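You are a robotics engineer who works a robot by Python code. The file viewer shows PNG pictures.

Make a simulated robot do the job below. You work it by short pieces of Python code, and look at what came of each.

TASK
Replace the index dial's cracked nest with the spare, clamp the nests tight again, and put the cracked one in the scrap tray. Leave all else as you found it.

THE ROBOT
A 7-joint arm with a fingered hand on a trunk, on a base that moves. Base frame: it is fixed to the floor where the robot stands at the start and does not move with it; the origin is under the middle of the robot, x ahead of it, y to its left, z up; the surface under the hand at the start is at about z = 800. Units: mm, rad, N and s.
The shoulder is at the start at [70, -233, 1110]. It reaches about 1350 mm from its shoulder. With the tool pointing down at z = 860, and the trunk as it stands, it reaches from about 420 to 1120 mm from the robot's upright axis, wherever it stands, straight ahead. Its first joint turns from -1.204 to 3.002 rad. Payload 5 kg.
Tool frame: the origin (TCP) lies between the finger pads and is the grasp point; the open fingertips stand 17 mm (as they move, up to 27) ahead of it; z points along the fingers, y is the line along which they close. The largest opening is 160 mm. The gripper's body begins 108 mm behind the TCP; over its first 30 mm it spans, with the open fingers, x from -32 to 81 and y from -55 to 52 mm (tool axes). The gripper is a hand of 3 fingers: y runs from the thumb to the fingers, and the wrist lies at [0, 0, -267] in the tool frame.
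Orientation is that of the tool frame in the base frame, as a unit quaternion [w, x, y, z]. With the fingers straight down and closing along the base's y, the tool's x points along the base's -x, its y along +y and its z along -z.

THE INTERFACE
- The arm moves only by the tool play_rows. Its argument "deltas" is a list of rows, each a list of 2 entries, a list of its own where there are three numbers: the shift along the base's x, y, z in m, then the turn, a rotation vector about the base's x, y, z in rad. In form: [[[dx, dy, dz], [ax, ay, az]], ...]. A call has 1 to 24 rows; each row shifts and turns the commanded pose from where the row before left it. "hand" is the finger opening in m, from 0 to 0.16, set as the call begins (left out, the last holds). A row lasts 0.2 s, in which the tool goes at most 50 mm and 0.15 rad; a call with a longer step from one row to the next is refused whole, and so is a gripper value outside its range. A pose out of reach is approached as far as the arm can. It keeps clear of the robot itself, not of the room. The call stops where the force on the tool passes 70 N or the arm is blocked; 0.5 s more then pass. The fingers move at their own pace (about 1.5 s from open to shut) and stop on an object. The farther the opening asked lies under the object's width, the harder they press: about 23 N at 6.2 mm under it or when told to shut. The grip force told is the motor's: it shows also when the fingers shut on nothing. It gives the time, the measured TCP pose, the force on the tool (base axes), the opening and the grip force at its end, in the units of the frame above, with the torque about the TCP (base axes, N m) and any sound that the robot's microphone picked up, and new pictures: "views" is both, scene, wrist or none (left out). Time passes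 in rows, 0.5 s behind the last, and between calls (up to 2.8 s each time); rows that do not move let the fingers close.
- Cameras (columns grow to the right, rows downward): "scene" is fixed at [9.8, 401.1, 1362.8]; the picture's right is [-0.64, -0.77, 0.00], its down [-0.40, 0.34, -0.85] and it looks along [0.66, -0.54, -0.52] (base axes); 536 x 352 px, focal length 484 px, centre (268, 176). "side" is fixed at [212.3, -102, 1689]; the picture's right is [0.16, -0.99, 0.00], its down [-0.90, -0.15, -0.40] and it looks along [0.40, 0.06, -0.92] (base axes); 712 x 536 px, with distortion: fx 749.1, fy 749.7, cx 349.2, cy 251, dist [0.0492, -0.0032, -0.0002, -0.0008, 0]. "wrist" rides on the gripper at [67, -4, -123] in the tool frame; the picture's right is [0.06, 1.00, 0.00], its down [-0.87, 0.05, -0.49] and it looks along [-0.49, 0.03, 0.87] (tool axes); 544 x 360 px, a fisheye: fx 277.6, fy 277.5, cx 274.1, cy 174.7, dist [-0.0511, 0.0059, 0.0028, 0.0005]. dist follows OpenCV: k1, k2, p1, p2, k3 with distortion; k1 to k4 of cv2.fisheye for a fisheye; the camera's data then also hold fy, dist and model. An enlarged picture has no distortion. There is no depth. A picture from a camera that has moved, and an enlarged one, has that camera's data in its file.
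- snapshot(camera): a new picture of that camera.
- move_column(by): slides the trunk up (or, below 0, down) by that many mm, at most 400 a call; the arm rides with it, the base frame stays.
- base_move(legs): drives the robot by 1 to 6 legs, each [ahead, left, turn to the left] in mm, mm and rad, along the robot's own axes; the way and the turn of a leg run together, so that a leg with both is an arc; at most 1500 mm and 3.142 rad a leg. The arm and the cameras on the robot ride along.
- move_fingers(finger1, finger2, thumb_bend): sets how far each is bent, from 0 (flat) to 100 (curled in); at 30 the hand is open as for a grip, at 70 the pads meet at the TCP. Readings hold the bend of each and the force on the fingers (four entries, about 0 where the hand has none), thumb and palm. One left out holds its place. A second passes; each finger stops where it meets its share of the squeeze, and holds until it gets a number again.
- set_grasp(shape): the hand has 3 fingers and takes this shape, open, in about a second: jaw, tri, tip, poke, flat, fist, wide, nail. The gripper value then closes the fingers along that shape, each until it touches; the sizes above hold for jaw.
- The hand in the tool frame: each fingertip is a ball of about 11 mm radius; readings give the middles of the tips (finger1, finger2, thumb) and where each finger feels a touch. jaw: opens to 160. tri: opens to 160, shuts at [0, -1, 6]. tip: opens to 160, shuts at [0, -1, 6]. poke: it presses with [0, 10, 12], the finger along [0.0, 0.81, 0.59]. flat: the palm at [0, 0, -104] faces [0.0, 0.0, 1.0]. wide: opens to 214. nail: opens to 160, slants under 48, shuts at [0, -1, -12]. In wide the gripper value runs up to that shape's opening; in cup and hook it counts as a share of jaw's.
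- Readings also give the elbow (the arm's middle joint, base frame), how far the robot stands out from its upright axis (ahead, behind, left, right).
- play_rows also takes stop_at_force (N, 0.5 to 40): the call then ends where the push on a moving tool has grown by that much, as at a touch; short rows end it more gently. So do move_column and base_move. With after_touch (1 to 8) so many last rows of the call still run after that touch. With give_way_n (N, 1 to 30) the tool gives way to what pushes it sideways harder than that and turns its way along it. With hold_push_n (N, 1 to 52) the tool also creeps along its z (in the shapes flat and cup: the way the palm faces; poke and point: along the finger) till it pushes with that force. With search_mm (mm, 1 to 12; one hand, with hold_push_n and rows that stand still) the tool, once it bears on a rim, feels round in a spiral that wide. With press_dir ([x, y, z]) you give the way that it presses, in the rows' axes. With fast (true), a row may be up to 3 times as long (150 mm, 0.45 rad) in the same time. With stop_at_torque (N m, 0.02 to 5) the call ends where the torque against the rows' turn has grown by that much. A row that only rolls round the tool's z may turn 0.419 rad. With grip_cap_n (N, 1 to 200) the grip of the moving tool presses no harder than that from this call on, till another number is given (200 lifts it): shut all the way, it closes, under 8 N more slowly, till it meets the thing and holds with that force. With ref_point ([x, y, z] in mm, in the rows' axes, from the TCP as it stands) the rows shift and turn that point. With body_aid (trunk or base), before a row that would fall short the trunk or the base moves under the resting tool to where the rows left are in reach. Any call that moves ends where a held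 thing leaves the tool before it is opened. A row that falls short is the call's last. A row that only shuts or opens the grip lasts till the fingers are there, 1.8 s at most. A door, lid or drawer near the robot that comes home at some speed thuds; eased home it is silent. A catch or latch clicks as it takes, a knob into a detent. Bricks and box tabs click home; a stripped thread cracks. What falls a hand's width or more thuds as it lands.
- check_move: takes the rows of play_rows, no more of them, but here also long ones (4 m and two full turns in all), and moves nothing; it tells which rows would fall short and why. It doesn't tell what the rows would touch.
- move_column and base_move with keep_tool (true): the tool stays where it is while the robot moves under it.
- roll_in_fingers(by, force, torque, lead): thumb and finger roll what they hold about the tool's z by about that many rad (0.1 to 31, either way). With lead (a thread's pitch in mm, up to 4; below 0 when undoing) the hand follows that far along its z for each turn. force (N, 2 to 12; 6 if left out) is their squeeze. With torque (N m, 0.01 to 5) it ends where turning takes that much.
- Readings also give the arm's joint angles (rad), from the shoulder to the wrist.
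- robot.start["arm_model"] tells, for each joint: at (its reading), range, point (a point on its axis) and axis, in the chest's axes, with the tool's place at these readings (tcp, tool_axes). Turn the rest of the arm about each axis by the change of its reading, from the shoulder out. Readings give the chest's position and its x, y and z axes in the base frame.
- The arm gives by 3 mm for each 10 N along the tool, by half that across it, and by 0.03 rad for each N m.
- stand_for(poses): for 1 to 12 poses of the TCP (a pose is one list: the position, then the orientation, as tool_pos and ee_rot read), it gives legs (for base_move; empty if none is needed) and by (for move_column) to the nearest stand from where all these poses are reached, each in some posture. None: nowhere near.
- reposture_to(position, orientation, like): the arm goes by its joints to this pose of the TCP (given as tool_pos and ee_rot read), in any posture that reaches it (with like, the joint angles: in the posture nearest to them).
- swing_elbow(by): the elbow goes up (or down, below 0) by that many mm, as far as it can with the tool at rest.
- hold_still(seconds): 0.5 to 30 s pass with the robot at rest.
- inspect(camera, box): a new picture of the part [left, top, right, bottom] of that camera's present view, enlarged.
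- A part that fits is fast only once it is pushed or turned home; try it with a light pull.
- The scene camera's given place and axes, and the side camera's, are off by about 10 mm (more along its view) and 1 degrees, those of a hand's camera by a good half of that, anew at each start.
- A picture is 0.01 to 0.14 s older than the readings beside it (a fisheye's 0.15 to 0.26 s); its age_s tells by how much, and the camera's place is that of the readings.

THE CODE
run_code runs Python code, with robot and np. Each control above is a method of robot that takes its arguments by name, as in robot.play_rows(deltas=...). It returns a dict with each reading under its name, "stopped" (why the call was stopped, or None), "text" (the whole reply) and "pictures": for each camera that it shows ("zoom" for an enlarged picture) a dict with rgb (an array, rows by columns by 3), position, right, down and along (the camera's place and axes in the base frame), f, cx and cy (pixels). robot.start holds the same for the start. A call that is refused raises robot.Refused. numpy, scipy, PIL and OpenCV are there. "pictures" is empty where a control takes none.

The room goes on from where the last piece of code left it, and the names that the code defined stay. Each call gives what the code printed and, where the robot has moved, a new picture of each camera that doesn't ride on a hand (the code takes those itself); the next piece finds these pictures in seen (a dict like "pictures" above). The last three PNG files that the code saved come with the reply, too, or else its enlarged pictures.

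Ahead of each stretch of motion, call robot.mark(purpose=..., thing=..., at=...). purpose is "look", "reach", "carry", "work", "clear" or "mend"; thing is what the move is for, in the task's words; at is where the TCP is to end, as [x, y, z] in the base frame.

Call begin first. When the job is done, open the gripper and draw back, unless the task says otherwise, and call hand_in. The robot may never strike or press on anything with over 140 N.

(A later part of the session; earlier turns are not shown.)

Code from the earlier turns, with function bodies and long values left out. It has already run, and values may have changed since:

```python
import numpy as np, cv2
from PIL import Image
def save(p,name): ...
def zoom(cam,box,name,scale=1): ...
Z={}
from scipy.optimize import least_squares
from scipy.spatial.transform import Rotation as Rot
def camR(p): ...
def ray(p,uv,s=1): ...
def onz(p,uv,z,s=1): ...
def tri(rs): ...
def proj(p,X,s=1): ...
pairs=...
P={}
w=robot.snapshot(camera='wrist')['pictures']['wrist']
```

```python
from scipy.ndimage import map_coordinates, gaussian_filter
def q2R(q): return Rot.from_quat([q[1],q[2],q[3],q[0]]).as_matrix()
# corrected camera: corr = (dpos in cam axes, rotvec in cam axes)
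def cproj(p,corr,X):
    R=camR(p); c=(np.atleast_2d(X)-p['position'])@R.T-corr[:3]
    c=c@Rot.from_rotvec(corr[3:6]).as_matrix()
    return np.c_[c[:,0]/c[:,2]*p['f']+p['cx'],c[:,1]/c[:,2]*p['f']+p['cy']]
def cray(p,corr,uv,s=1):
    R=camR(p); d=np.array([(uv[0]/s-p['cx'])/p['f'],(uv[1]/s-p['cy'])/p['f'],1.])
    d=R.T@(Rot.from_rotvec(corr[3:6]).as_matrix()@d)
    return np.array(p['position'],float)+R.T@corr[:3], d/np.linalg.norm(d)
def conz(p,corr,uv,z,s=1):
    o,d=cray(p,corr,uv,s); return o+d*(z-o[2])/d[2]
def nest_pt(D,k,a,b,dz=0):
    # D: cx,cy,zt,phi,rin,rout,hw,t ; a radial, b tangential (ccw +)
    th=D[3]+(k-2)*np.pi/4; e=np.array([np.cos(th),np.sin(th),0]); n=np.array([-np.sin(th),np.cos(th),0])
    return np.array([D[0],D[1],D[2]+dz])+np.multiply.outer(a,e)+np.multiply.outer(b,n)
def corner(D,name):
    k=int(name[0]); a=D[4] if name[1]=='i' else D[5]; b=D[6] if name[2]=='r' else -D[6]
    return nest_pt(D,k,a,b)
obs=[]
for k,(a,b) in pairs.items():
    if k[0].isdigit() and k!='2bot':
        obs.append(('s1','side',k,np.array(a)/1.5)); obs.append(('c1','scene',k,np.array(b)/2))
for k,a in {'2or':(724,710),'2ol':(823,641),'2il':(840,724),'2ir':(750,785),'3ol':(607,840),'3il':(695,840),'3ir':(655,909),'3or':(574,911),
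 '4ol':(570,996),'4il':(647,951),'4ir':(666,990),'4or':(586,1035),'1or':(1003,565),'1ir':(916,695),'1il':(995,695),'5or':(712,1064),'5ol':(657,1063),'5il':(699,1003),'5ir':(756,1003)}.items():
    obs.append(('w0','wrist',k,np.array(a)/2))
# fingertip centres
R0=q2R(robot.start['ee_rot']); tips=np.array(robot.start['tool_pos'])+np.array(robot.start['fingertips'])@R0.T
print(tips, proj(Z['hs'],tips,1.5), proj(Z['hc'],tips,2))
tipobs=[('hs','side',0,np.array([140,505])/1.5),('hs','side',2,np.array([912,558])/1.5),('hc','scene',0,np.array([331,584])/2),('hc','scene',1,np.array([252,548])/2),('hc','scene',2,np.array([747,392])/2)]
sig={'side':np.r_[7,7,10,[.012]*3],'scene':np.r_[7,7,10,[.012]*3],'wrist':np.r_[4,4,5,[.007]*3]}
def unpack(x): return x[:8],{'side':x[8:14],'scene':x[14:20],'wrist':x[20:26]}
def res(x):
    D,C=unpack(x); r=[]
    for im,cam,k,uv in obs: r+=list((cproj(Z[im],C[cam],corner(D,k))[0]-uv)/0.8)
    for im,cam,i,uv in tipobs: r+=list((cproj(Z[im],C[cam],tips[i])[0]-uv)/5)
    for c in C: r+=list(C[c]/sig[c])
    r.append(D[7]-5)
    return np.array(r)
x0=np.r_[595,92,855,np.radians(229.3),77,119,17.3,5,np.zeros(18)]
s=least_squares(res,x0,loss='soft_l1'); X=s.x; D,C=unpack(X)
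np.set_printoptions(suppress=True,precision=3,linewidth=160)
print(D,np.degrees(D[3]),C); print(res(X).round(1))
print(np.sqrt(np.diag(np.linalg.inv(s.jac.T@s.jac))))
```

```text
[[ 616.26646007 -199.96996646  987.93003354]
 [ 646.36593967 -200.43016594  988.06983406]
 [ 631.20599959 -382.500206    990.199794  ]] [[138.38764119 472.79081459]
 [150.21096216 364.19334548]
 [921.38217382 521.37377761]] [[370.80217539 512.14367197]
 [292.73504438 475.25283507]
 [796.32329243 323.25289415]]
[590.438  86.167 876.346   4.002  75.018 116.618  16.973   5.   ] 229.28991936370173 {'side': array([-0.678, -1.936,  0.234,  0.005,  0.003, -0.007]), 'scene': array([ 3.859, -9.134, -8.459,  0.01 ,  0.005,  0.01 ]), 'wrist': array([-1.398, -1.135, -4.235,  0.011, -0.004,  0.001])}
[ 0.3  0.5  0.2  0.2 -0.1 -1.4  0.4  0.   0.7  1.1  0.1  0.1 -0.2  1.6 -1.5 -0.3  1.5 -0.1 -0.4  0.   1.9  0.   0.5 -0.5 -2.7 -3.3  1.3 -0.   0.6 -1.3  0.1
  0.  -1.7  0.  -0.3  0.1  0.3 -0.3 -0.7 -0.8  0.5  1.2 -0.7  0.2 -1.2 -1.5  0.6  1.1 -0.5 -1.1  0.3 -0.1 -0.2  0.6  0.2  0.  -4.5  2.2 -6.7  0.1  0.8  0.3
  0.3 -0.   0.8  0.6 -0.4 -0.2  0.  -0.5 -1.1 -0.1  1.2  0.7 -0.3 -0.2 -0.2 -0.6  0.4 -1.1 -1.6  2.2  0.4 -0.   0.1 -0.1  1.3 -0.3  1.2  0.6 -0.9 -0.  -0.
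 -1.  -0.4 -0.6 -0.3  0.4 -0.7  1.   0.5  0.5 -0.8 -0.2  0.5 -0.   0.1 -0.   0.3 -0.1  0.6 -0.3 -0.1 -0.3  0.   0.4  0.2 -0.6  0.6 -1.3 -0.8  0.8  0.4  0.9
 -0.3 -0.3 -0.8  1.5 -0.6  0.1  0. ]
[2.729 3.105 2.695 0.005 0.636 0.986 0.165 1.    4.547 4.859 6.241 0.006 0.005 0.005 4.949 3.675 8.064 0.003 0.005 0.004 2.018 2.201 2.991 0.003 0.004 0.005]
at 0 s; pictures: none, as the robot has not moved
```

```python
def gray(p,sg=0.7):
    return gaussian_filter(p['rgb'].astype(float).mean(2),sg)
def edge_search(g,uv,nrm,w,thr=12):
    # bright at -nrm side, dark at +nrm side ; returns offset
    ts=np.arange(-w-1,w+1.01,0.25)
    pts=uv[None]+ts[:,None]*nrm[None]
    if pts.min()<1 or pts[:,0].max()>g.shape[1]-2 or pts[:,1].max()>g.shape[0]-2: return None
    v=map_coordinates(g,[pts[:,1]-0.5,pts[:,0]-0.5],order=1)
    d=-(v[8:]-v[:-8]); tt=ts[4:-4]
    i=np.argmax(d)
    if d[i]<thr or i==0 or i==len(d)-1: return None
    if v[max(i-4,0):i+4].max()<200: return None
    lo=max(i-4,0);hi=min(i+5,len(d)); ww=np.clip(d[lo:hi]-0.6*d[i],0,None)
    return (tt[lo:hi]*ww).sum()/ww.sum()
def nest_edges(D):
    ri,ro,hw,t=D[4:8]
    # (a0,b0,a1,b1, outward(bright->dark) dir)
    return [(ri,-hw,ri,hw,(-1,0)),(ro,-hw,ro,hw,(1,0)),(ri,-hw,ro,-hw,(0,-1)),(ri,hw,ro,hw,(0,1)),
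            (ri+t,-hw+t,ri+t,hw-t,(1,0)),(ro-t,-hw+t,ro-t,hw-t,(-1,0)),(ri+t,-hw+t,ro-t,-hw+t,(0,1)),(ri+t,hw-t,ro-t,hw-t,(0,-1))]
FS=np.linspace(0.15,0.85,6)
def edge_pts(D):
    E=np.array([e[:4] for e in nest_edges(D)])
    a=E[:,0,None]+(E[:,2]-E[:,0])[:,None]*FS; b=E[:,1,None]+(E[:,3]-E[:,1])[:,None]*FS
    return np.array([nest_pt(D,k,a,b) for k in range(1,9)])  # 8,8,6,3
def collect(p,corr,D,w,skip=(),thr=25):
    g=gray(p); out=[]; EP=edge_pts(D); E=nest_edges(D)
    for k in range(1,9):
        if k in skip: continue
        for e in range(8):
            pts=EP[k-1,e]; cc=(pts-p['position'])@camR(p).T
            if cc[:,2].min()<30: continue
            uv=cproj(p,corr,pts); t=uv[-1]-uv[0]; t/=np.linalg.norm(t); n=np.array([-t[1],t[0]])
            o=nest_pt(D,k,E[e][4][0],E[e][4][1])-nest_pt(D,k,0,0)
            if (cproj(p,corr,pts[0]+o)[0]-uv[0])@n<0: n=-n
            for j in range(len(FS)):
                s=edge_search(g,uv[j],n,w,thr)
                if s is not None: out.append((k-1,e,j,*(uv[j]+s*n),*n))
    return np.array(out)
views=[('s0','side'),('s1','side'),('c0','scene'),('c1','scene'),('w0','wrist')]
skips={}
def bundle(views,X,ws=(4,2.5,2),usetips=True,verbose=True):
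    # per-view extra pose noise for wrist views
    wv=[v for v,c in views if c=='wrist']; 
    x=np.r_[X[:26],np.zeros(3),np.zeros(6*len(wv))]
    def corr_of(x,v,c):
        D,C=unpack(x); cc=C[c].copy()
        if c=='wrist': i=wv.index(v); cc=cc+x[29+6*i:35+6*i]
        return cc
    for w in ws:
        D,C=unpack(x)
        O={v:collect(Z[v],corr_of(x,v,c),D,w,skips.get(v,())) for v,c in views}
        def res(x,parts=False):
            D,C=unpack(x); EP=edge_pts(D); r=[]
            for v,c in views:
                o=O[v]
                if len(o)==0: r.append(np.zeros(0)); continue
                ii=o[:,:3].astype(int); uv=cproj(Z[v],corr_of(x,v,c),EP[ii[:,0],ii[:,1],ii[:,2]])
                r.append((((uv-o[:,3:5])*o[:,5:7]).sum(1)+x[26+['side','scene','wrist'].index(c)])/0.5)
            if parts: return r
            r=[np.sign(a)*np.sqrt(np.log1p(a*a))*0.6 for a in r]
            if usetips:
                for im,cam,i,uv in tipobs: r.append((cproj(Z[im],C[cam],tips[i])[0]-uv)/5)
            for c in C: r.append(C[c]/sig[c])
            r.append(x[26:29]/1.0)
            r.append(x[29:]/np.tile([.3,.3,.3,.001,.001,.001],len(wv)))
            return np.concatenate(r)
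        s=least_squares(res,x,x_scale='jac'); x=s.x
    D,C=unpack(x)
    if verbose:
        print('D',D,np.degrees(D[3]),'bias',x[26:29]); print(C)
        print('sd',np.sqrt(np.diag(np.linalg.inv(s.jac.T@s.jac)))[:26])
        for (v,c),r in zip(views,res(x,True)): print(v,len(r),'med',np.median(np.abs(r))*0.5 if len(r) else None, x[29+6*wv.index(v):35+6*wv.index(v)] if c=='wrist' else '')
    return x,{v:corr_of(x,v,c) for v,c in views}
X,CV=bundle(views,X); D,C=unpack(X)
kt,e=tri([cray(Z['s1'],C['side'],(395,247),1.5),cray(Z['c2'],C['scene'],(479,211),2)]); print('knob top',kt,e)
for uv in [(322,243),(372,193),(437,197),(468,255),(424,305),(352,300)]:
    v=conz(Z['s1'],C['side'],uv,kt[2],1.5)-kt; print(np.hypot(*v[:2]),np.degrees(np.arctan2(v[1],v[0]))%60)
for uv in [(302,243),(491,257)]: print(np.linalg.norm(conz(Z['s1'],C['side'],uv,kt[2]-1,1.5)-kt))
def overlay(p,corr,curves,name,s=2):
    im=cv2.resize(p['rgb'],None,fx=s,fy=s,interpolation=cv2.INTER_CUBIC).copy()
    for cu in curves:
        uv=cproj(p,corr,cu)*s-0.5
        cv2.polylines(im,[np.round(uv*16).astype(np.int32)],False,(255,0,0),1,cv2.LINE_AA,4)
    Image.fromarray(im).save(name)
def circ(x,y,z,r): 
    a=np.linspace(0,2*np.pi,73); return np.c_[x+r*np.cos(a),y+r*np.sin(a),np.full(73,z)]
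def nests(D,dz=0): return [nest_pt(D,k,np.array([D[4],D[5],D[5],D[4],D[4]]),np.array([-1,-1,1,1,-1])*D[6],dz) for k in range(1,9)]
overlay(Z['c0'],C['scene'],nests(D)+nests(D,-22)+[circ(D[0],D[1],D[2]-22,130),circ(D[0],D[1],D[2]-8,73),circ(D[0],D[1],D[2]-8,21),circ(D[0],D[1],D[2]+16,21)],'a.png')
overlay(Z['c2'],C['scene'],[circ(D[0],D[1],D[2]-8,21),circ(D[0],D[1],D[2]+16,21),circ(D[0],D[1],kt[2],25),circ(D[0],D[1],kt[2]-14,25),circ(D[0],D[1],D[2]+16,11)],'b.png')
```

```text
D [591.396  86.818 875.968   3.999  75.271 117.025  16.962   5.368] 229.14686278349345 bias [0.152 0.202 0.505]
{'side': array([ 0.251, -1.723,  0.749,  0.006,  0.001, -0.005]), 'scene': array([  5.113, -12.601, -12.259,   0.005,   0.003,   0.012]), 'wrist': array([-2.443, -1.698, -2.683,  0.011, -0.001,  0.003])}
sd [2.181 2.425 2.338 0.004 0.512 0.79  0.14  0.163 2.35  1.545 4.994 0.001 0.002 0.004 3.811 1.746 6.167 0.001 0.004 0.002 1.479 1.185 2.215 0.001 0.002 0.004]
s0 336 med 0.11418541333384954 
s1 304 med 0.13592066478411355 
c0 354 med 0.09749949297834115 
c1 310 med 0.09715163729210848 
w0 293 med 0.0795223706613788 [-0.014 -0.01  -0.01   0.    -0.     0.   ]
knob top [591.434  86.973 916.12 ] [np.float64(0.041475010976682936), np.float64(0.04147501097671097)]
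18.97510443004135 35.83911705669833
17.298257768654455 33.05328697277899
17.783702402063888 35.095769835954954
19.06952366880608 32.60818978488146
18.66991099131732 36.12733923072781
18.32321897221034 35.83491864585909
24.37377418975282
24.891838105302604
at 0 s; pictures: a.png, b.png
```

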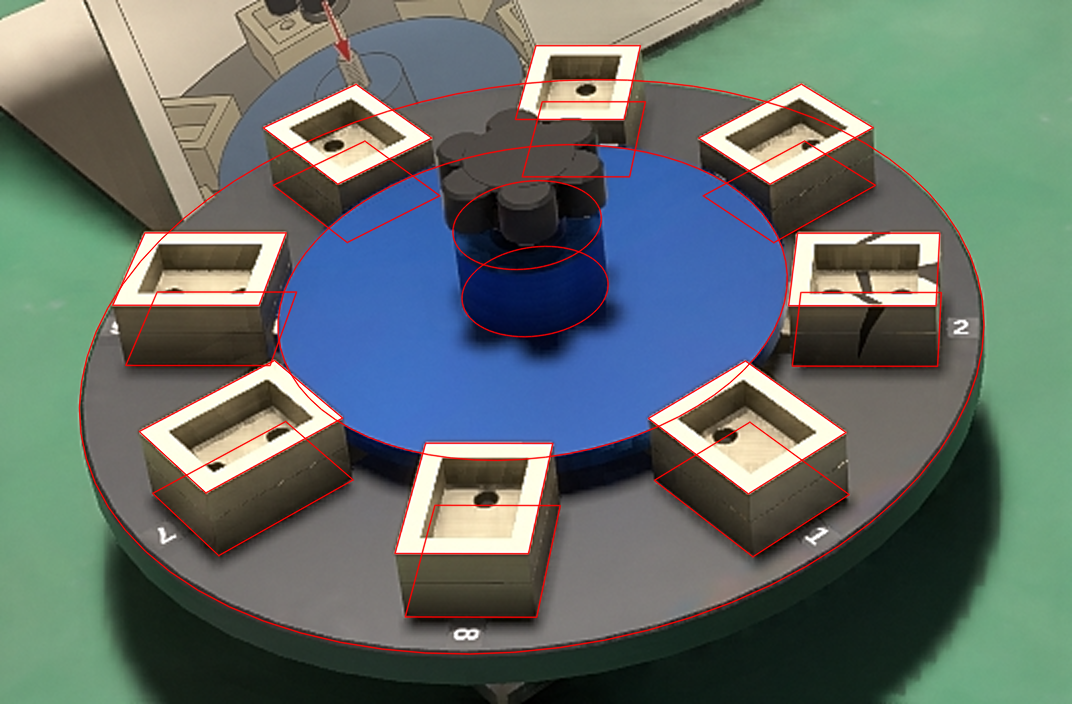

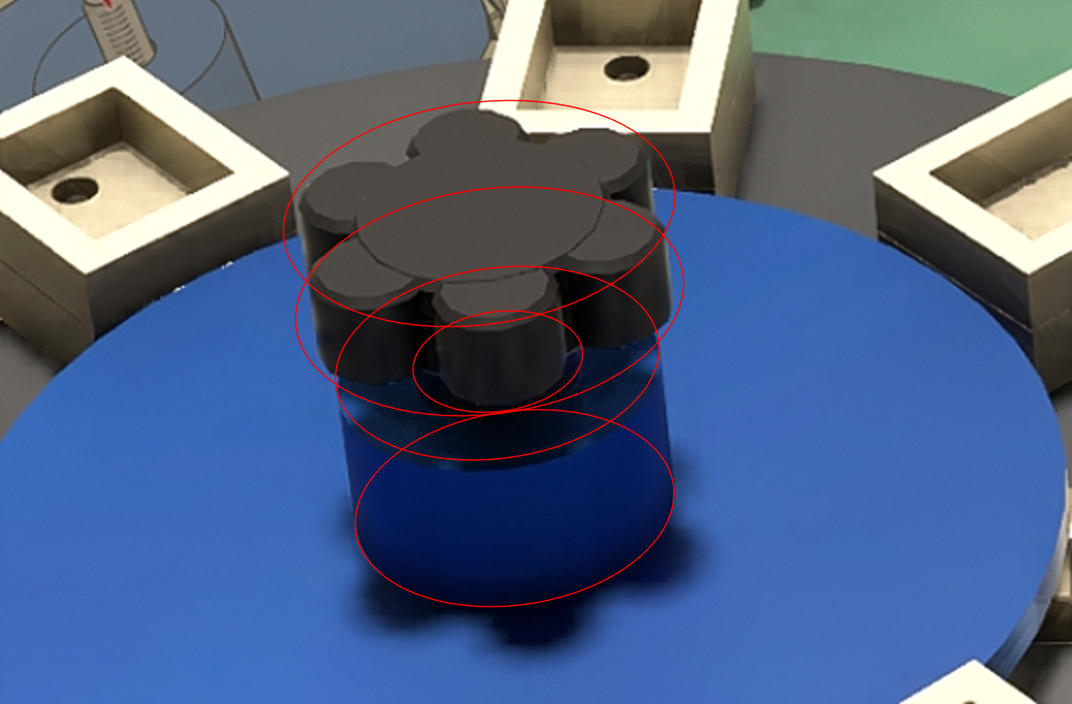

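```python
last=robot.start
def Rpsi(deg):
    a=np.radians(deg); return np.array([[-np.sin(a),np.cos(a),0],[np.cos(a),np.sin(a),0],[0,0,-1.]]).T
def psi_of(r):
    R=q2R(r['ee_rot']); return np.degrees(np.arctan2(R[1,1],R[0,1]))
cmd={'p':np.array(robot.start['tool_pos'],float),'psi':psi_of(robot.start)}
def show(r):
    R=q2R(r['ee_rot'])
    print('t',r['t'],'pos',r['tool_pos'],'psi %.2f'%psi_of(r),'z',R[:,2].round(4),'F',r['ft_force'],'T',r['ft_torque'],'w',r['width'],'g',r['grip_force'],'stop',r['stopped'])
    print('   q',r['joint angles'],'ff',r['finger forces'],'tips',r['fingertips'])
def path_rows(way,vmax=38,wmax=0.12,acc=12,nmin=2,rc=25):
    # way: list of (x,y,z,psi) from the commanded pose; rounded corners, eased ends
    P=np.array([[*cmd['p'],cmd['psi']]]+[list(w) for w in way],float)
    k=vmax/np.degrees(wmax); seg=np.diff(P,axis=0)
    L=np.maximum(np.linalg.norm(seg[:,:3],axis=1),np.abs(seg[:,3])*k); L=np.maximum(L,1e-6); S=np.r_[0,np.cumsum(L)]
    ss=np.linspace(0,S[-1],max(int(S[-1]*2),20)); Q=np.c_[[np.interp(ss,S,P[:,i]) for i in range(4)]].T
    if len(way)>1:
        m=int(rc*2); m=min(m,int(min(L[0],L[-1])*2)-1)
        if m>1:
            ext=np.r_[2*Q[0]-Q[m:0:-1],Q,2*Q[-1]-Q[-2:-m-2:-1]]; ker=np.ones(2*m+1)/(2*m+1)
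            Q=np.c_[[np.convolve(ext[:,i],ker,'valid') for i in range(4)]].T
    n=nmin
    while True:
        i=np.arange(n); v=np.minimum(np.minimum((i+0.6)*acc,(n-i-0.4)*acc),vmax)
        if v.sum()>=S[-1]: break
        n+=1
    s=np.r_[0,np.cumsum(v)]/v.sum()*S[-1]
    W=np.c_[[np.interp(s,ss,Q[:,i]) for i in range(4)]].T; W[0]=P[0]; W[-1]=P[-1]
    d=np.diff(W,axis=0)
    return [[list(map(float,a[:3]/1000)),[0.,0.,float(np.radians(a[3]))]] for a in d]
def play(rows,quiet=False,**kw):
    global last
    r=robot.play_rows(deltas=rows,**kw); last=r
    if r['stopped']:
        cmd['p']=np.array(r['tool_pos'],float); cmd['psi']+=(psi_of(r)-cmd['psi']+180)%360-180
    else:
        cmd['p']=cmd['p']+1000*np.sum([a[0] for a in rows],axis=0); cmd['psi']+=np.degrees(sum(a[1][2] for a in rows))
    if not quiet: show(r)
    return r
ZR=[[0.,0.,0.],[0.,0.,0.]]
def go(way,vmax=38,wmax=0.12,acc=12,nmin=2,rc=25,still=0,**kw):
    rows=path_rows(way,vmax,wmax,acc,nmin,rc)+[ZR]*still
    assert len(rows)<=24,len(rows)
    return play(rows,**kw)
rows=path_rows([(595,45,990,65)]); print(len(rows)); print(robot.check_move(deltas=rows)['text'])
robot.mark(purpose='reach',thing='clamp knob',at=[591,87,915])
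r=go([(595,45,990,65)],hand=0.075); print(r['text'])
w=robot.snapshot(camera='wrist')['pictures']['wrist']; Image.fromarray(w['rgb']).resize((1088,720),Image.LANCZOS).save('c.png')
```

```text
12
every row is in reach
fingertips at the last pose, as now bent (base frame): [[618.0, 134.0, 985.0], [645.0, 122.0, 985.0], [555.0, -37.0, 987.0]]
t 3.4 pos [594.9, 46.1, 992.4] psi 65.18 z [-0.001 -0.006 -1.   ] F [-0.5, 0.0, -0.7] T [-0.01, -0.03, -0.02] w 74.6 g 0.1 stop None
   q [2.299, 0.297, -1.897, 2.042, -1.164, 0.571, 2.182] ff [0.0, 0.1, 0.0, 0.0, 0.1, 0.0] tips [[15.1, 48.1, 6.1], [-15.3, 47.5, 6.2], [-0.4, -48.8, 5.2]]
t: 3.4
tool_pos: [594.9, 46.1, 992.4]
ee_rot: [0.0, 0.215, 0.977, -0.003]
ft_force: [-0.5, 0.0, -0.7]
ft_torque: [-0.01, -0.03, -0.02]
width: 74.6
grip_force: 0.1
shape: jaw
bend: [52.0, 52.0, 51.0]
finger forces: [0.0, 0.1, 0.0, 0.0, 0.1, 0.0]
fingertips: [[15.1, 48.1, 6.1], [-15.3, 47.5, 6.2], [-0.4, -48.8, 5.2]]
joint angles: [2.299, 0.297, -1.897, 2.042, -1.164, 0.571, 2.182]
elbow: [487.3, -363.4, 1464.0]
joints allow a turn about the tool's z of: [0.873, -5.411]
trunk travel left (down, up): [-500.0, 440.0]
robot x, y, heading: [2.1, 2.2, -0.004]
stands out: [656.0, 280.0, 280.0, 449.0]
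chest position: [5.5, -3.4, 1108.2]
chest axes: [[1.0, 0.0001, -0.0041], [-0.0001, 1.0, 0.0022], [0.0041, -0.0022, 1.0]]
at 3 s; pictures: scene, side, c.png
```

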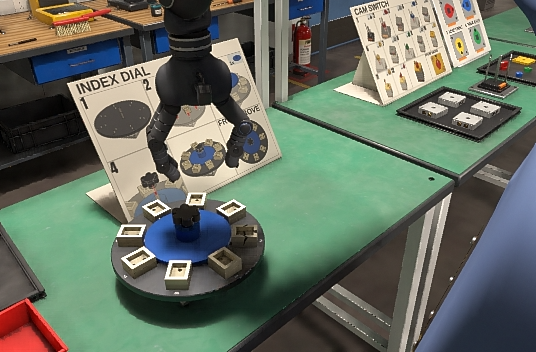

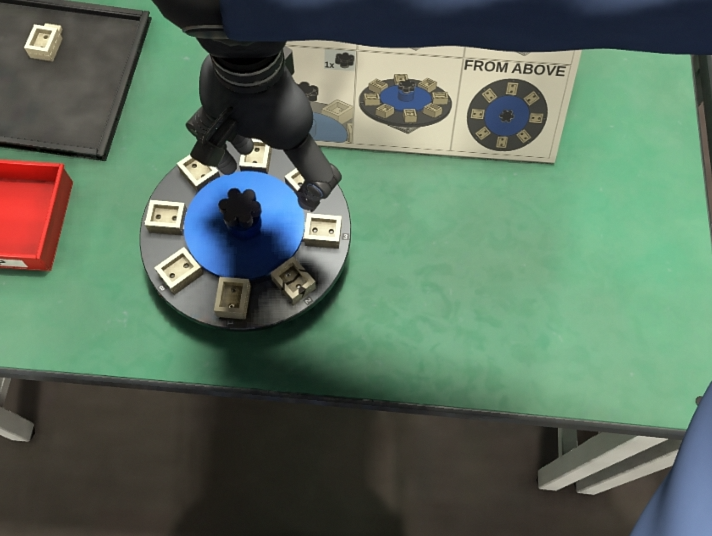

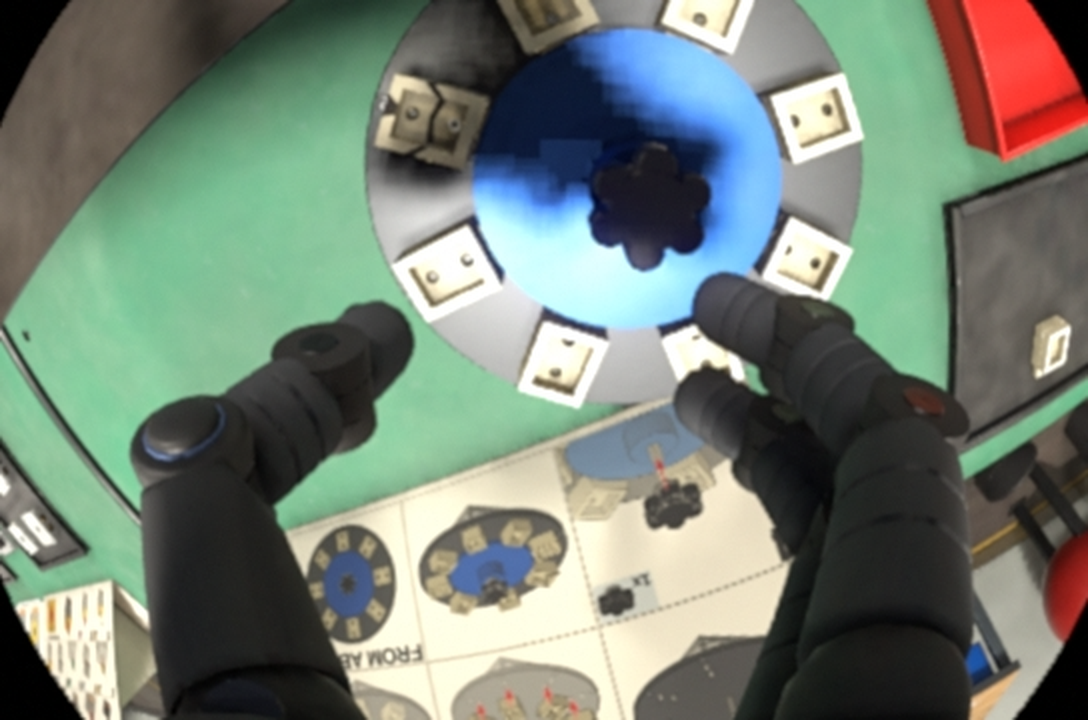

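```python
Z['w1']=zoom('wrist',[180,0,440,210],'a.png',2); Z['w1']['r']=last
print({a:b for a,b in Z['w1'].items() if a not in('rgb','r')},Z['w1']['rgb'].shape)
views.append(('w1','wrist'))
X,CV=bundle(views,X,ws=(6,3,2)); D,C=unpack(X)
def tipsW(r): return np.array(r['tool_pos'])+np.array(r['fingertips'])@q2R(r['ee_rot']).T
def sphere(p,corr,c,rad=11):
    o=np.array(p['position'],float)+camR(p).T@corr[:3]; d=c-o; L=np.linalg.norm(d); d/=L
    a=np.cross(d,[1,0.3,0]);a/=np.linalg.norm(a);b=np.cross(d,a); t=np.linspace(0,2*np.pi,49)
    return c-d*rad*rad/L+rad*np.sqrt(1-(rad/L)**2)*(np.outer(np.cos(t),a)+np.outer(np.sin(t),b))
Z['wt']=zoom('wrist',[160,110,400,240],'b.png',2)
overlay(Z['wt'],CV['w1'],[sphere(Z['wt'],CV['w1'],c) for c in tipsW(last)]+nests(D)+[circ(D[0],D[1],D[2]+40,24.5)],'b.png')
Z['ct']=zoom('scene',[140,120,260,200],'c.png',2)
overlay(Z['ct'],C['scene'],[sphere(Z['ct'],C['scene'],c) for c in tipsW(last)],'c.png')
Z['st']=zoom('side',[180,110,350,220],'d.png',2)
overlay(Z['st'],C['side'],[sphere(Z['st'],C['side'],c) for c in tipsW(last)],'d.png',1.5)
```

```text
{'position': array([ 532.2,   70.2, 1115.1]), 'right': array([ 0.363,  0.932, -0.004]), 'down': array([ 0.812, -0.314,  0.493]), 'along': array([ 0.458, -0.182, -0.87 ]), 'f': 419.9, 'cx': 179.3, 'cy': 432.5, 'age_s': 0.18} (544, 544, 3)
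D [590.466  86.493 876.707   4.001  75.229 116.72   16.837   5.162] 229.23472717845362 bias [0.364 0.34  0.523]
{'side': array([ 0.738, -1.457,  1.339,  0.006,  0.001, -0.007]), 'scene': array([  6.708, -12.912, -11.428,   0.005,   0.001,   0.011]), 'wrist': array([-1.941, -2.361, -2.477,  0.01 ,  0.   ,  0.004])}
sd [1.267 1.447 1.612 0.002 0.17  0.257 0.069 0.113 2.12  1.276 2.9   0.001 0.001 0.002 2.299 1.23  3.3   0.001 0.002 0.001 1.26  1.072 2.091 0.001 0.001 0.002]
s0 335 med 0.11982653403695148 
s1 302 med 0.13680572750098408 
c0 353 med 0.09876399857390655 
c1 310 med 0.09623759072802113 
w0 294 med 0.10187966697519901 [-0.027  0.058 -0.161  0.     0.    -0.   ]
w1 240 med 0.1349991920346355 [ 0.016 -0.071  0.153  0.    -0.     0.   ]
at 3 s; pictures: b.png, c.png, d.png
```

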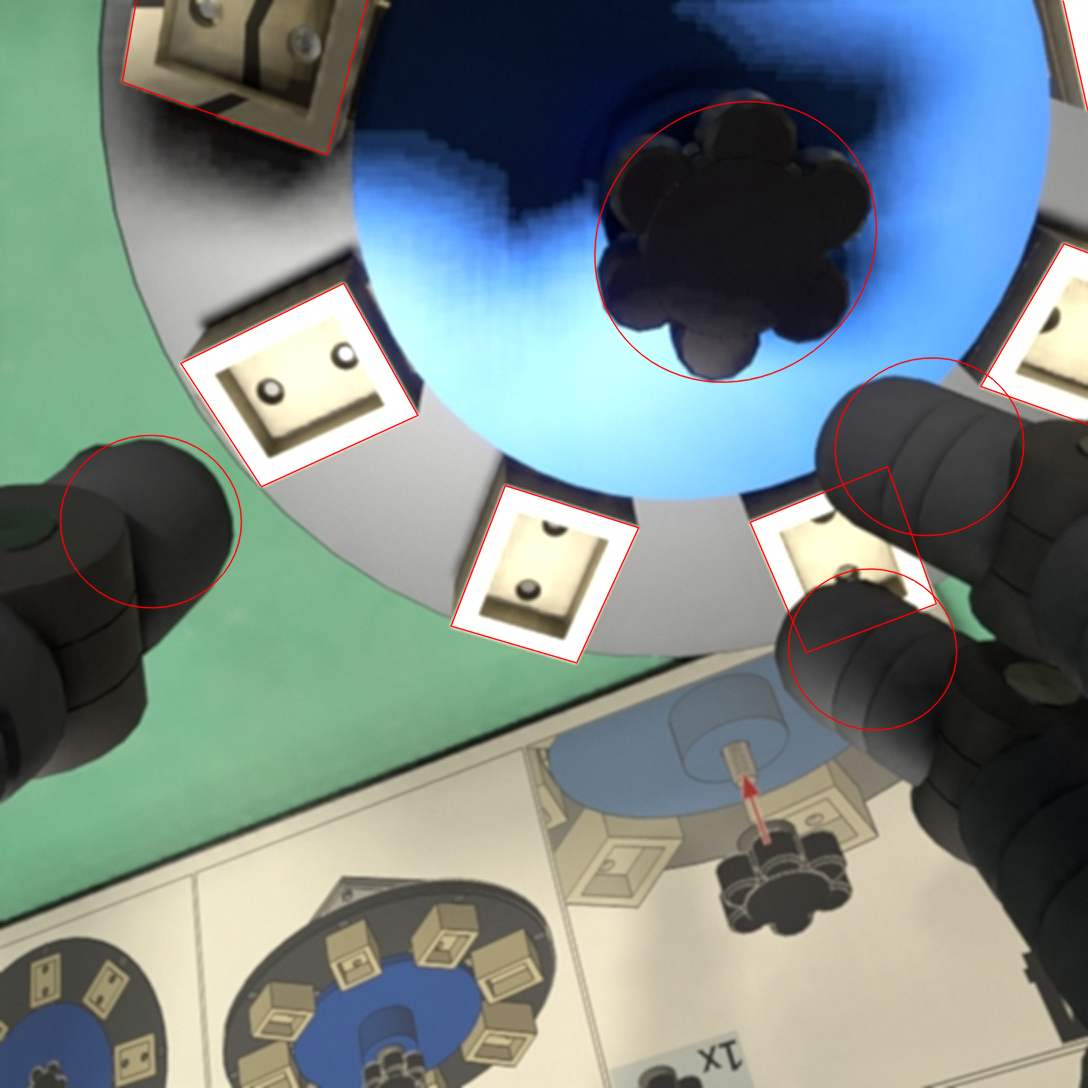

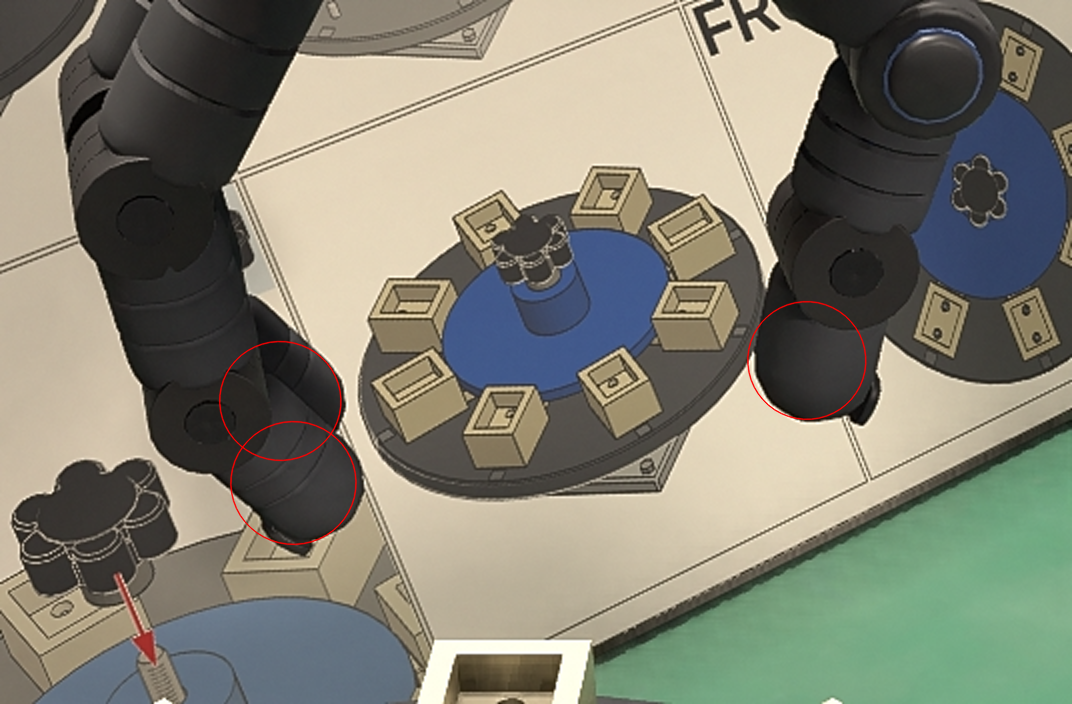

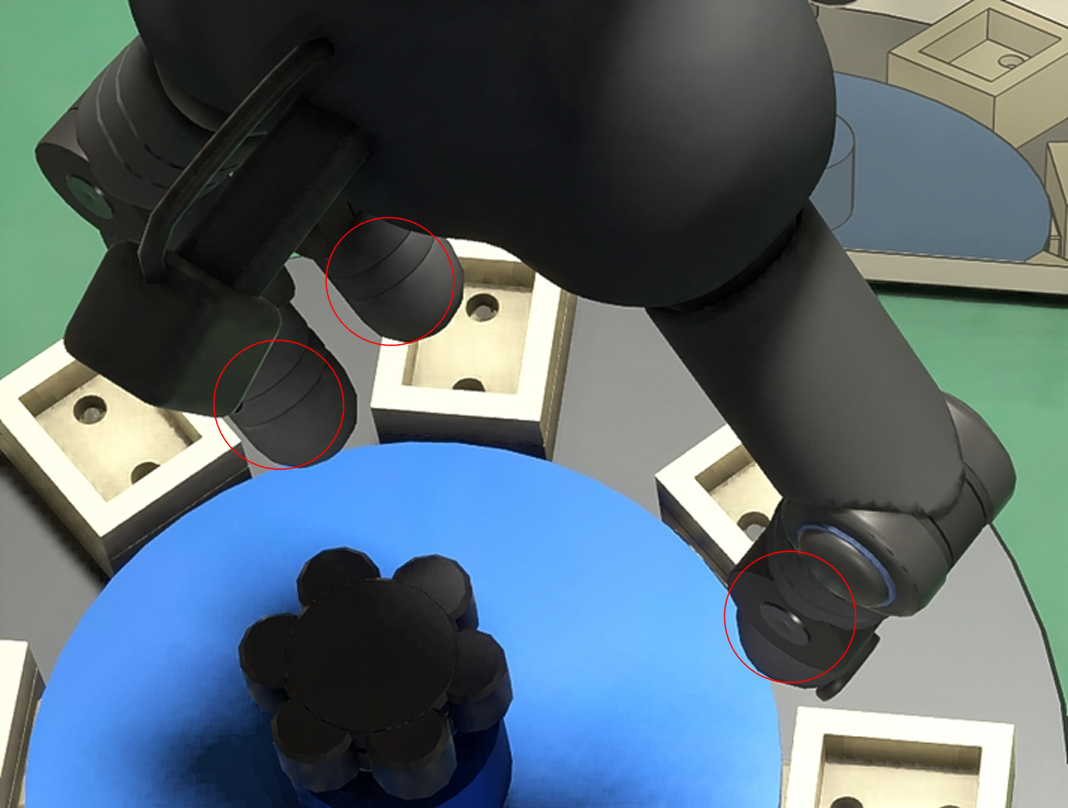

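```python
robot.mark(purpose='reach',thing='clamp knob',at=[590.5,86.5,916])
r=go([(590.5,86,955,65),(590.5,86,915,65)],vmax=25,acc=8,rc=15)
def wz(box=[160,90,400,250],name='b.png',key=None,extra=(),s=2):
    p=robot.inspect(camera='wrist',box=box)['pictures']['zoom']; p['r']=last
    if key: Z[key]=p
    overlay(p,C['wrist'],list(extra),name,s); return p
p=wz(key='w2',extra=[circ(D[0],D[1],D[2]+40,24.5)]+nests(D))
p=zoom('scene',[150,180,230,245],'c.png',2)
```

```text
t 5.3 pos [588.7, 88.1, 918.6] psi 65.04 z [ 0.002  0.002 -1.   ] F [0.6, 0.3, 1.0] T [0.0, -0.01, -0.02] w 74.7 g 0.1 stop None
   q [2.196, 0.213, -1.916, 2.044, -1.11, 0.447, 2.264] ff [0.0, 0.1, 0.0, 0.0, 0.0, 0.1] tips [[15.1, 48.1, 6.1], [-15.3, 47.5, 6.2], [0.1, -50.4, 4.6]]
at 5 s; pictures: scene, side, b.png, c.png
```

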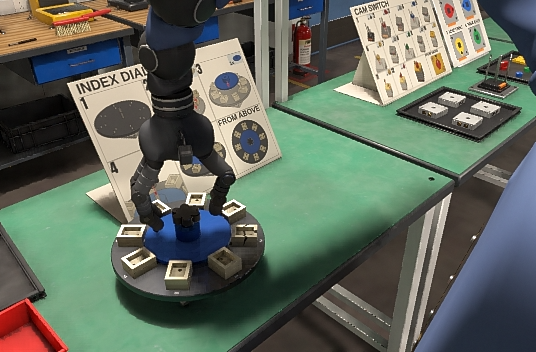

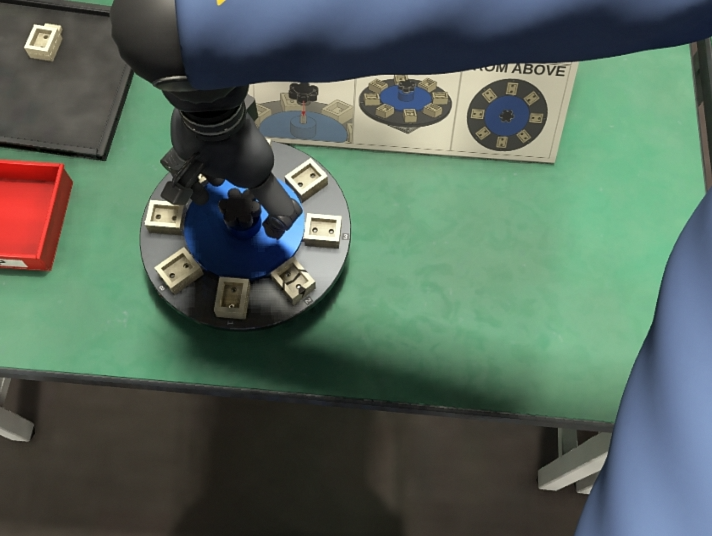

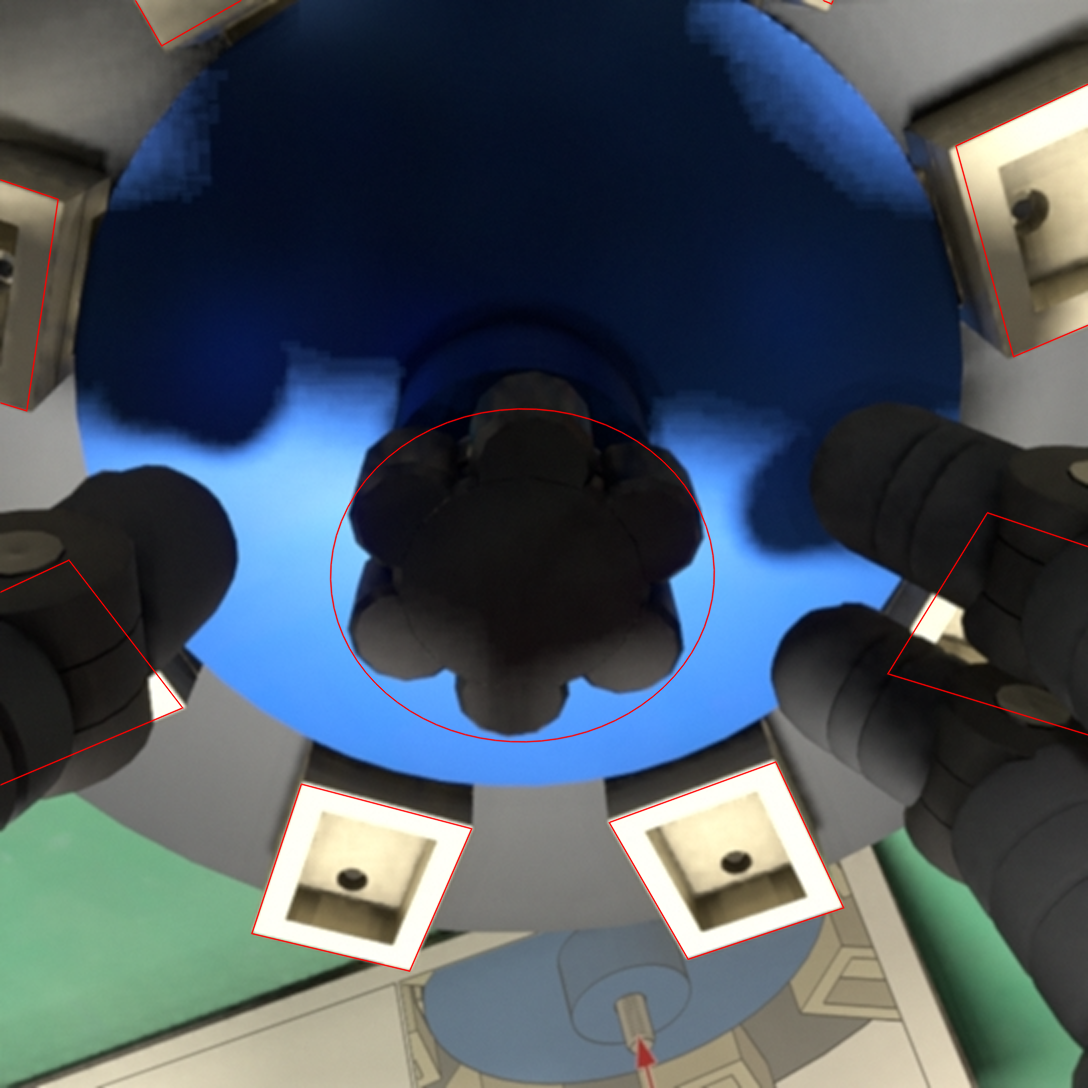

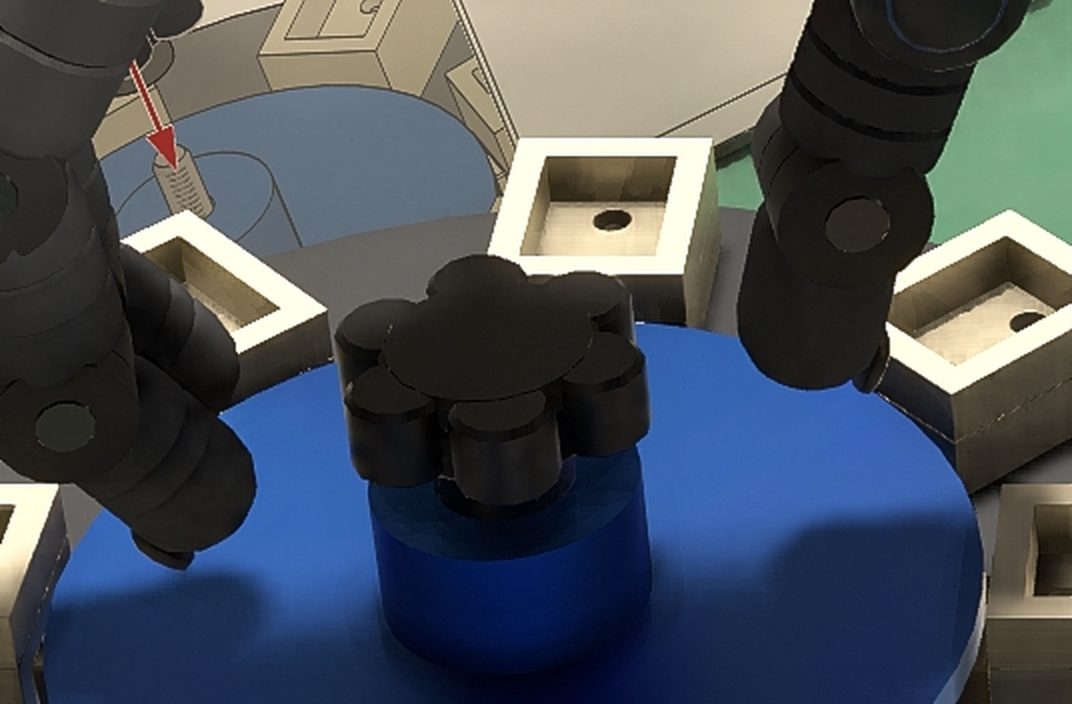

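```python
r=robot.snapshot(camera='wrist'); print(r['text'])
Z['w2']=zoom('wrist',[110,20,440,260],'a.png',2); Z['w2']['r']=last
views.append(('w2','wrist'))
X,CV=bundle(views,X,ws=(3,2)); D,C=unpack(X)
```

```text
taken
D [589.904  87.045 877.244   4.     75.287 116.801  16.847   5.165] 229.1713341384606 bias [0.367 0.34  0.529]
{'side': array([-0.222, -1.11 , -0.055,  0.006,  0.001, -0.006]), 'scene': array([  6.02 , -12.917, -13.055,   0.005,   0.002,   0.012]), 'wrist': array([-1.446, -2.761, -4.199,  0.01 , -0.001,  0.004])}
sd [1.198 1.382 1.604 0.002 0.144 0.218 0.06  0.099 2.061 1.246 2.704 0.001 0.001 0.002 2.141 1.218 3.043 0.001 0.002 0.001 1.253 1.047 2.013 0.001 0.001 0.002]
s0 335 med 0.12126922348404048 
s1 302 med 0.13226371154844827 
c0 353 med 0.09917571400165803 
c1 308 med 0.0975179121468061 
w0 295 med 0.09879851946567775 [-0.123  0.01  -0.007 -0.     0.    -0.001]
w1 241 med 0.1415181079403307 [ 0.043 -0.106  0.684 -0.    -0.     0.   ]
w2 155 med 0.10292677557954355 [ 0.072  0.08  -0.692  0.     0.     0.   ]
at 5 s; pictures: a.png
```

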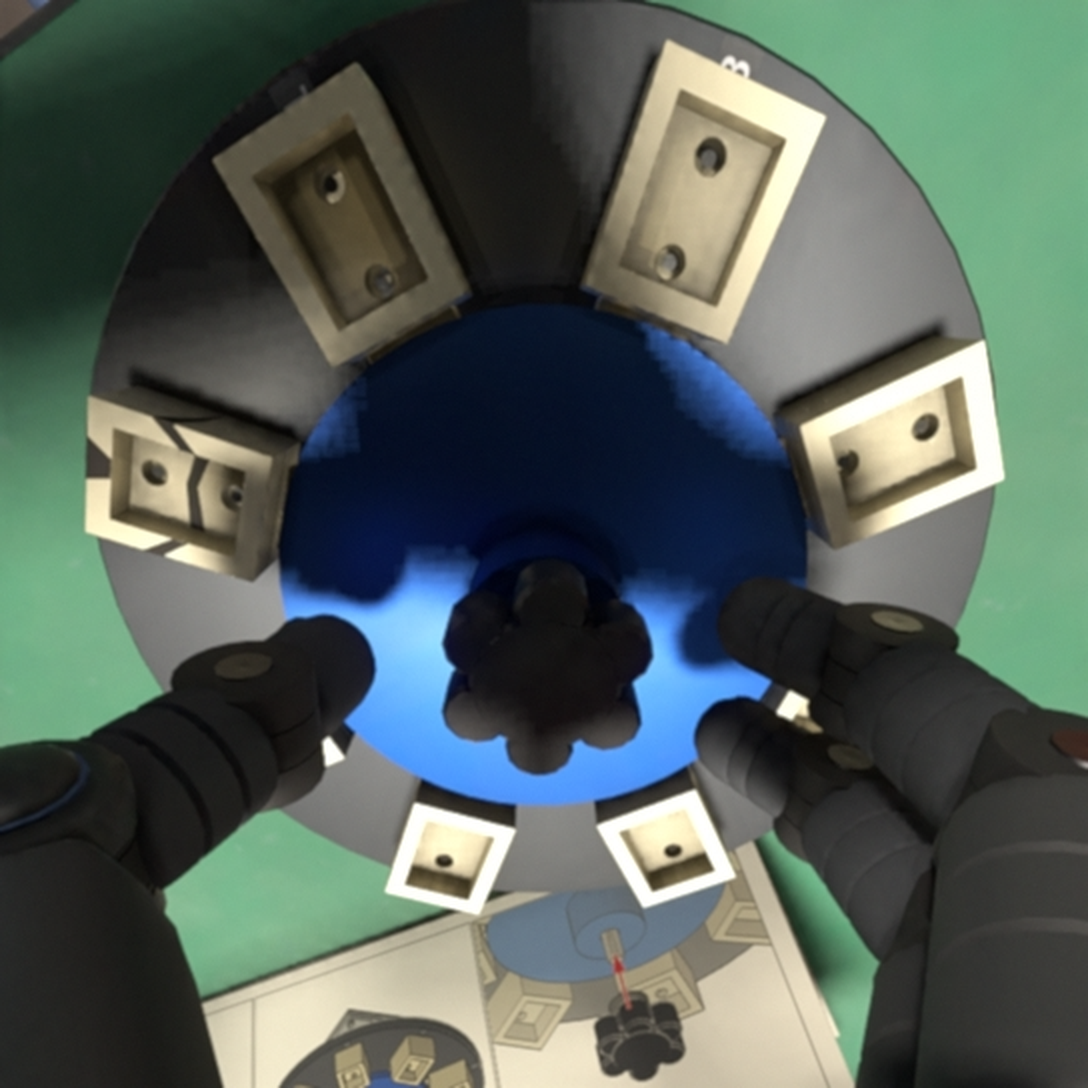

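```python
d=np.array([1.0,-0.9,-2.0])/2000
r=play([[list(d),[0,0,0]]]*2+[ZR]*3,hand=0.0); print(r['text'])
p=wz(key='k0',extra=[circ(D[0],D[1],D[2]+40,24.5)]+nests(D))
p=zoom('scene',[150,180,230,245],'c.png',2)
```

```text
t 6.8 pos [590.2, 86.5, 916.9] psi 65.04 z [ 0.002  0.002 -1.   ] F [0.7, 0.3, 1.1] T [0.06, 0.02, -0.03] w 39.3 g 8.7 stop None
   q [2.194, 0.216, -1.918, 2.044, -1.11, 0.443, 2.26] ff [0.4, 1.4, 0.0, 0.0, 1.7, 0.1] tips [[15.0, 32.9, 6.4], [-14.0, 30.2, 5.5], [-0.2, -30.4, 4.7]]
t: 6.8
tool_pos: [590.2, 86.5, 916.9]
ee_rot: [0.001, 0.216, 0.976, 0.001]
ft_force: [0.7, 0.3, 1.1]
mean force: [0.02, 0.18, 0.05]
ft_torque: [0.06, 0.02, -0.03]
width: 39.3
grip_force: 8.7
shape: jaw
bend: [59.0, 60.0, 60.0]
finger forces: [0.4, 1.4, 0.0, 0.0, 1.7, 0.1]
fingertips: [[15.0, 32.9, 6.4], [-14.0, 30.2, 5.5], [-0.2, -30.4, 4.7]]
touch: [[12.9, 21.9, 7.1], [-10.2, 21.8, 6.2], [-2.5, -21.7, 4.9]]
joint angles: [2.194, 0.216, -1.918, 2.044, -1.11, 0.443, 2.26]
elbow: [527.8, -318.7, 1423.9]
joints allow a turn about the tool's z of: [0.698, -5.411]
trunk travel left (down, up): [-500.0, 440.0]
robot x, y, heading: [2.1, 2.2, -0.004]
stands out: [649.0, 280.0, 280.0, 409.0]
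chest position: [5.0, -2.7, 1109.2]
chest axes: [[1.0, 0.0, -0.0042], [0.0, 1.0, 0.0019], [0.0042, -0.0019, 1.0]]
at 7 s; pictures: scene, side, b.png, c.png
```

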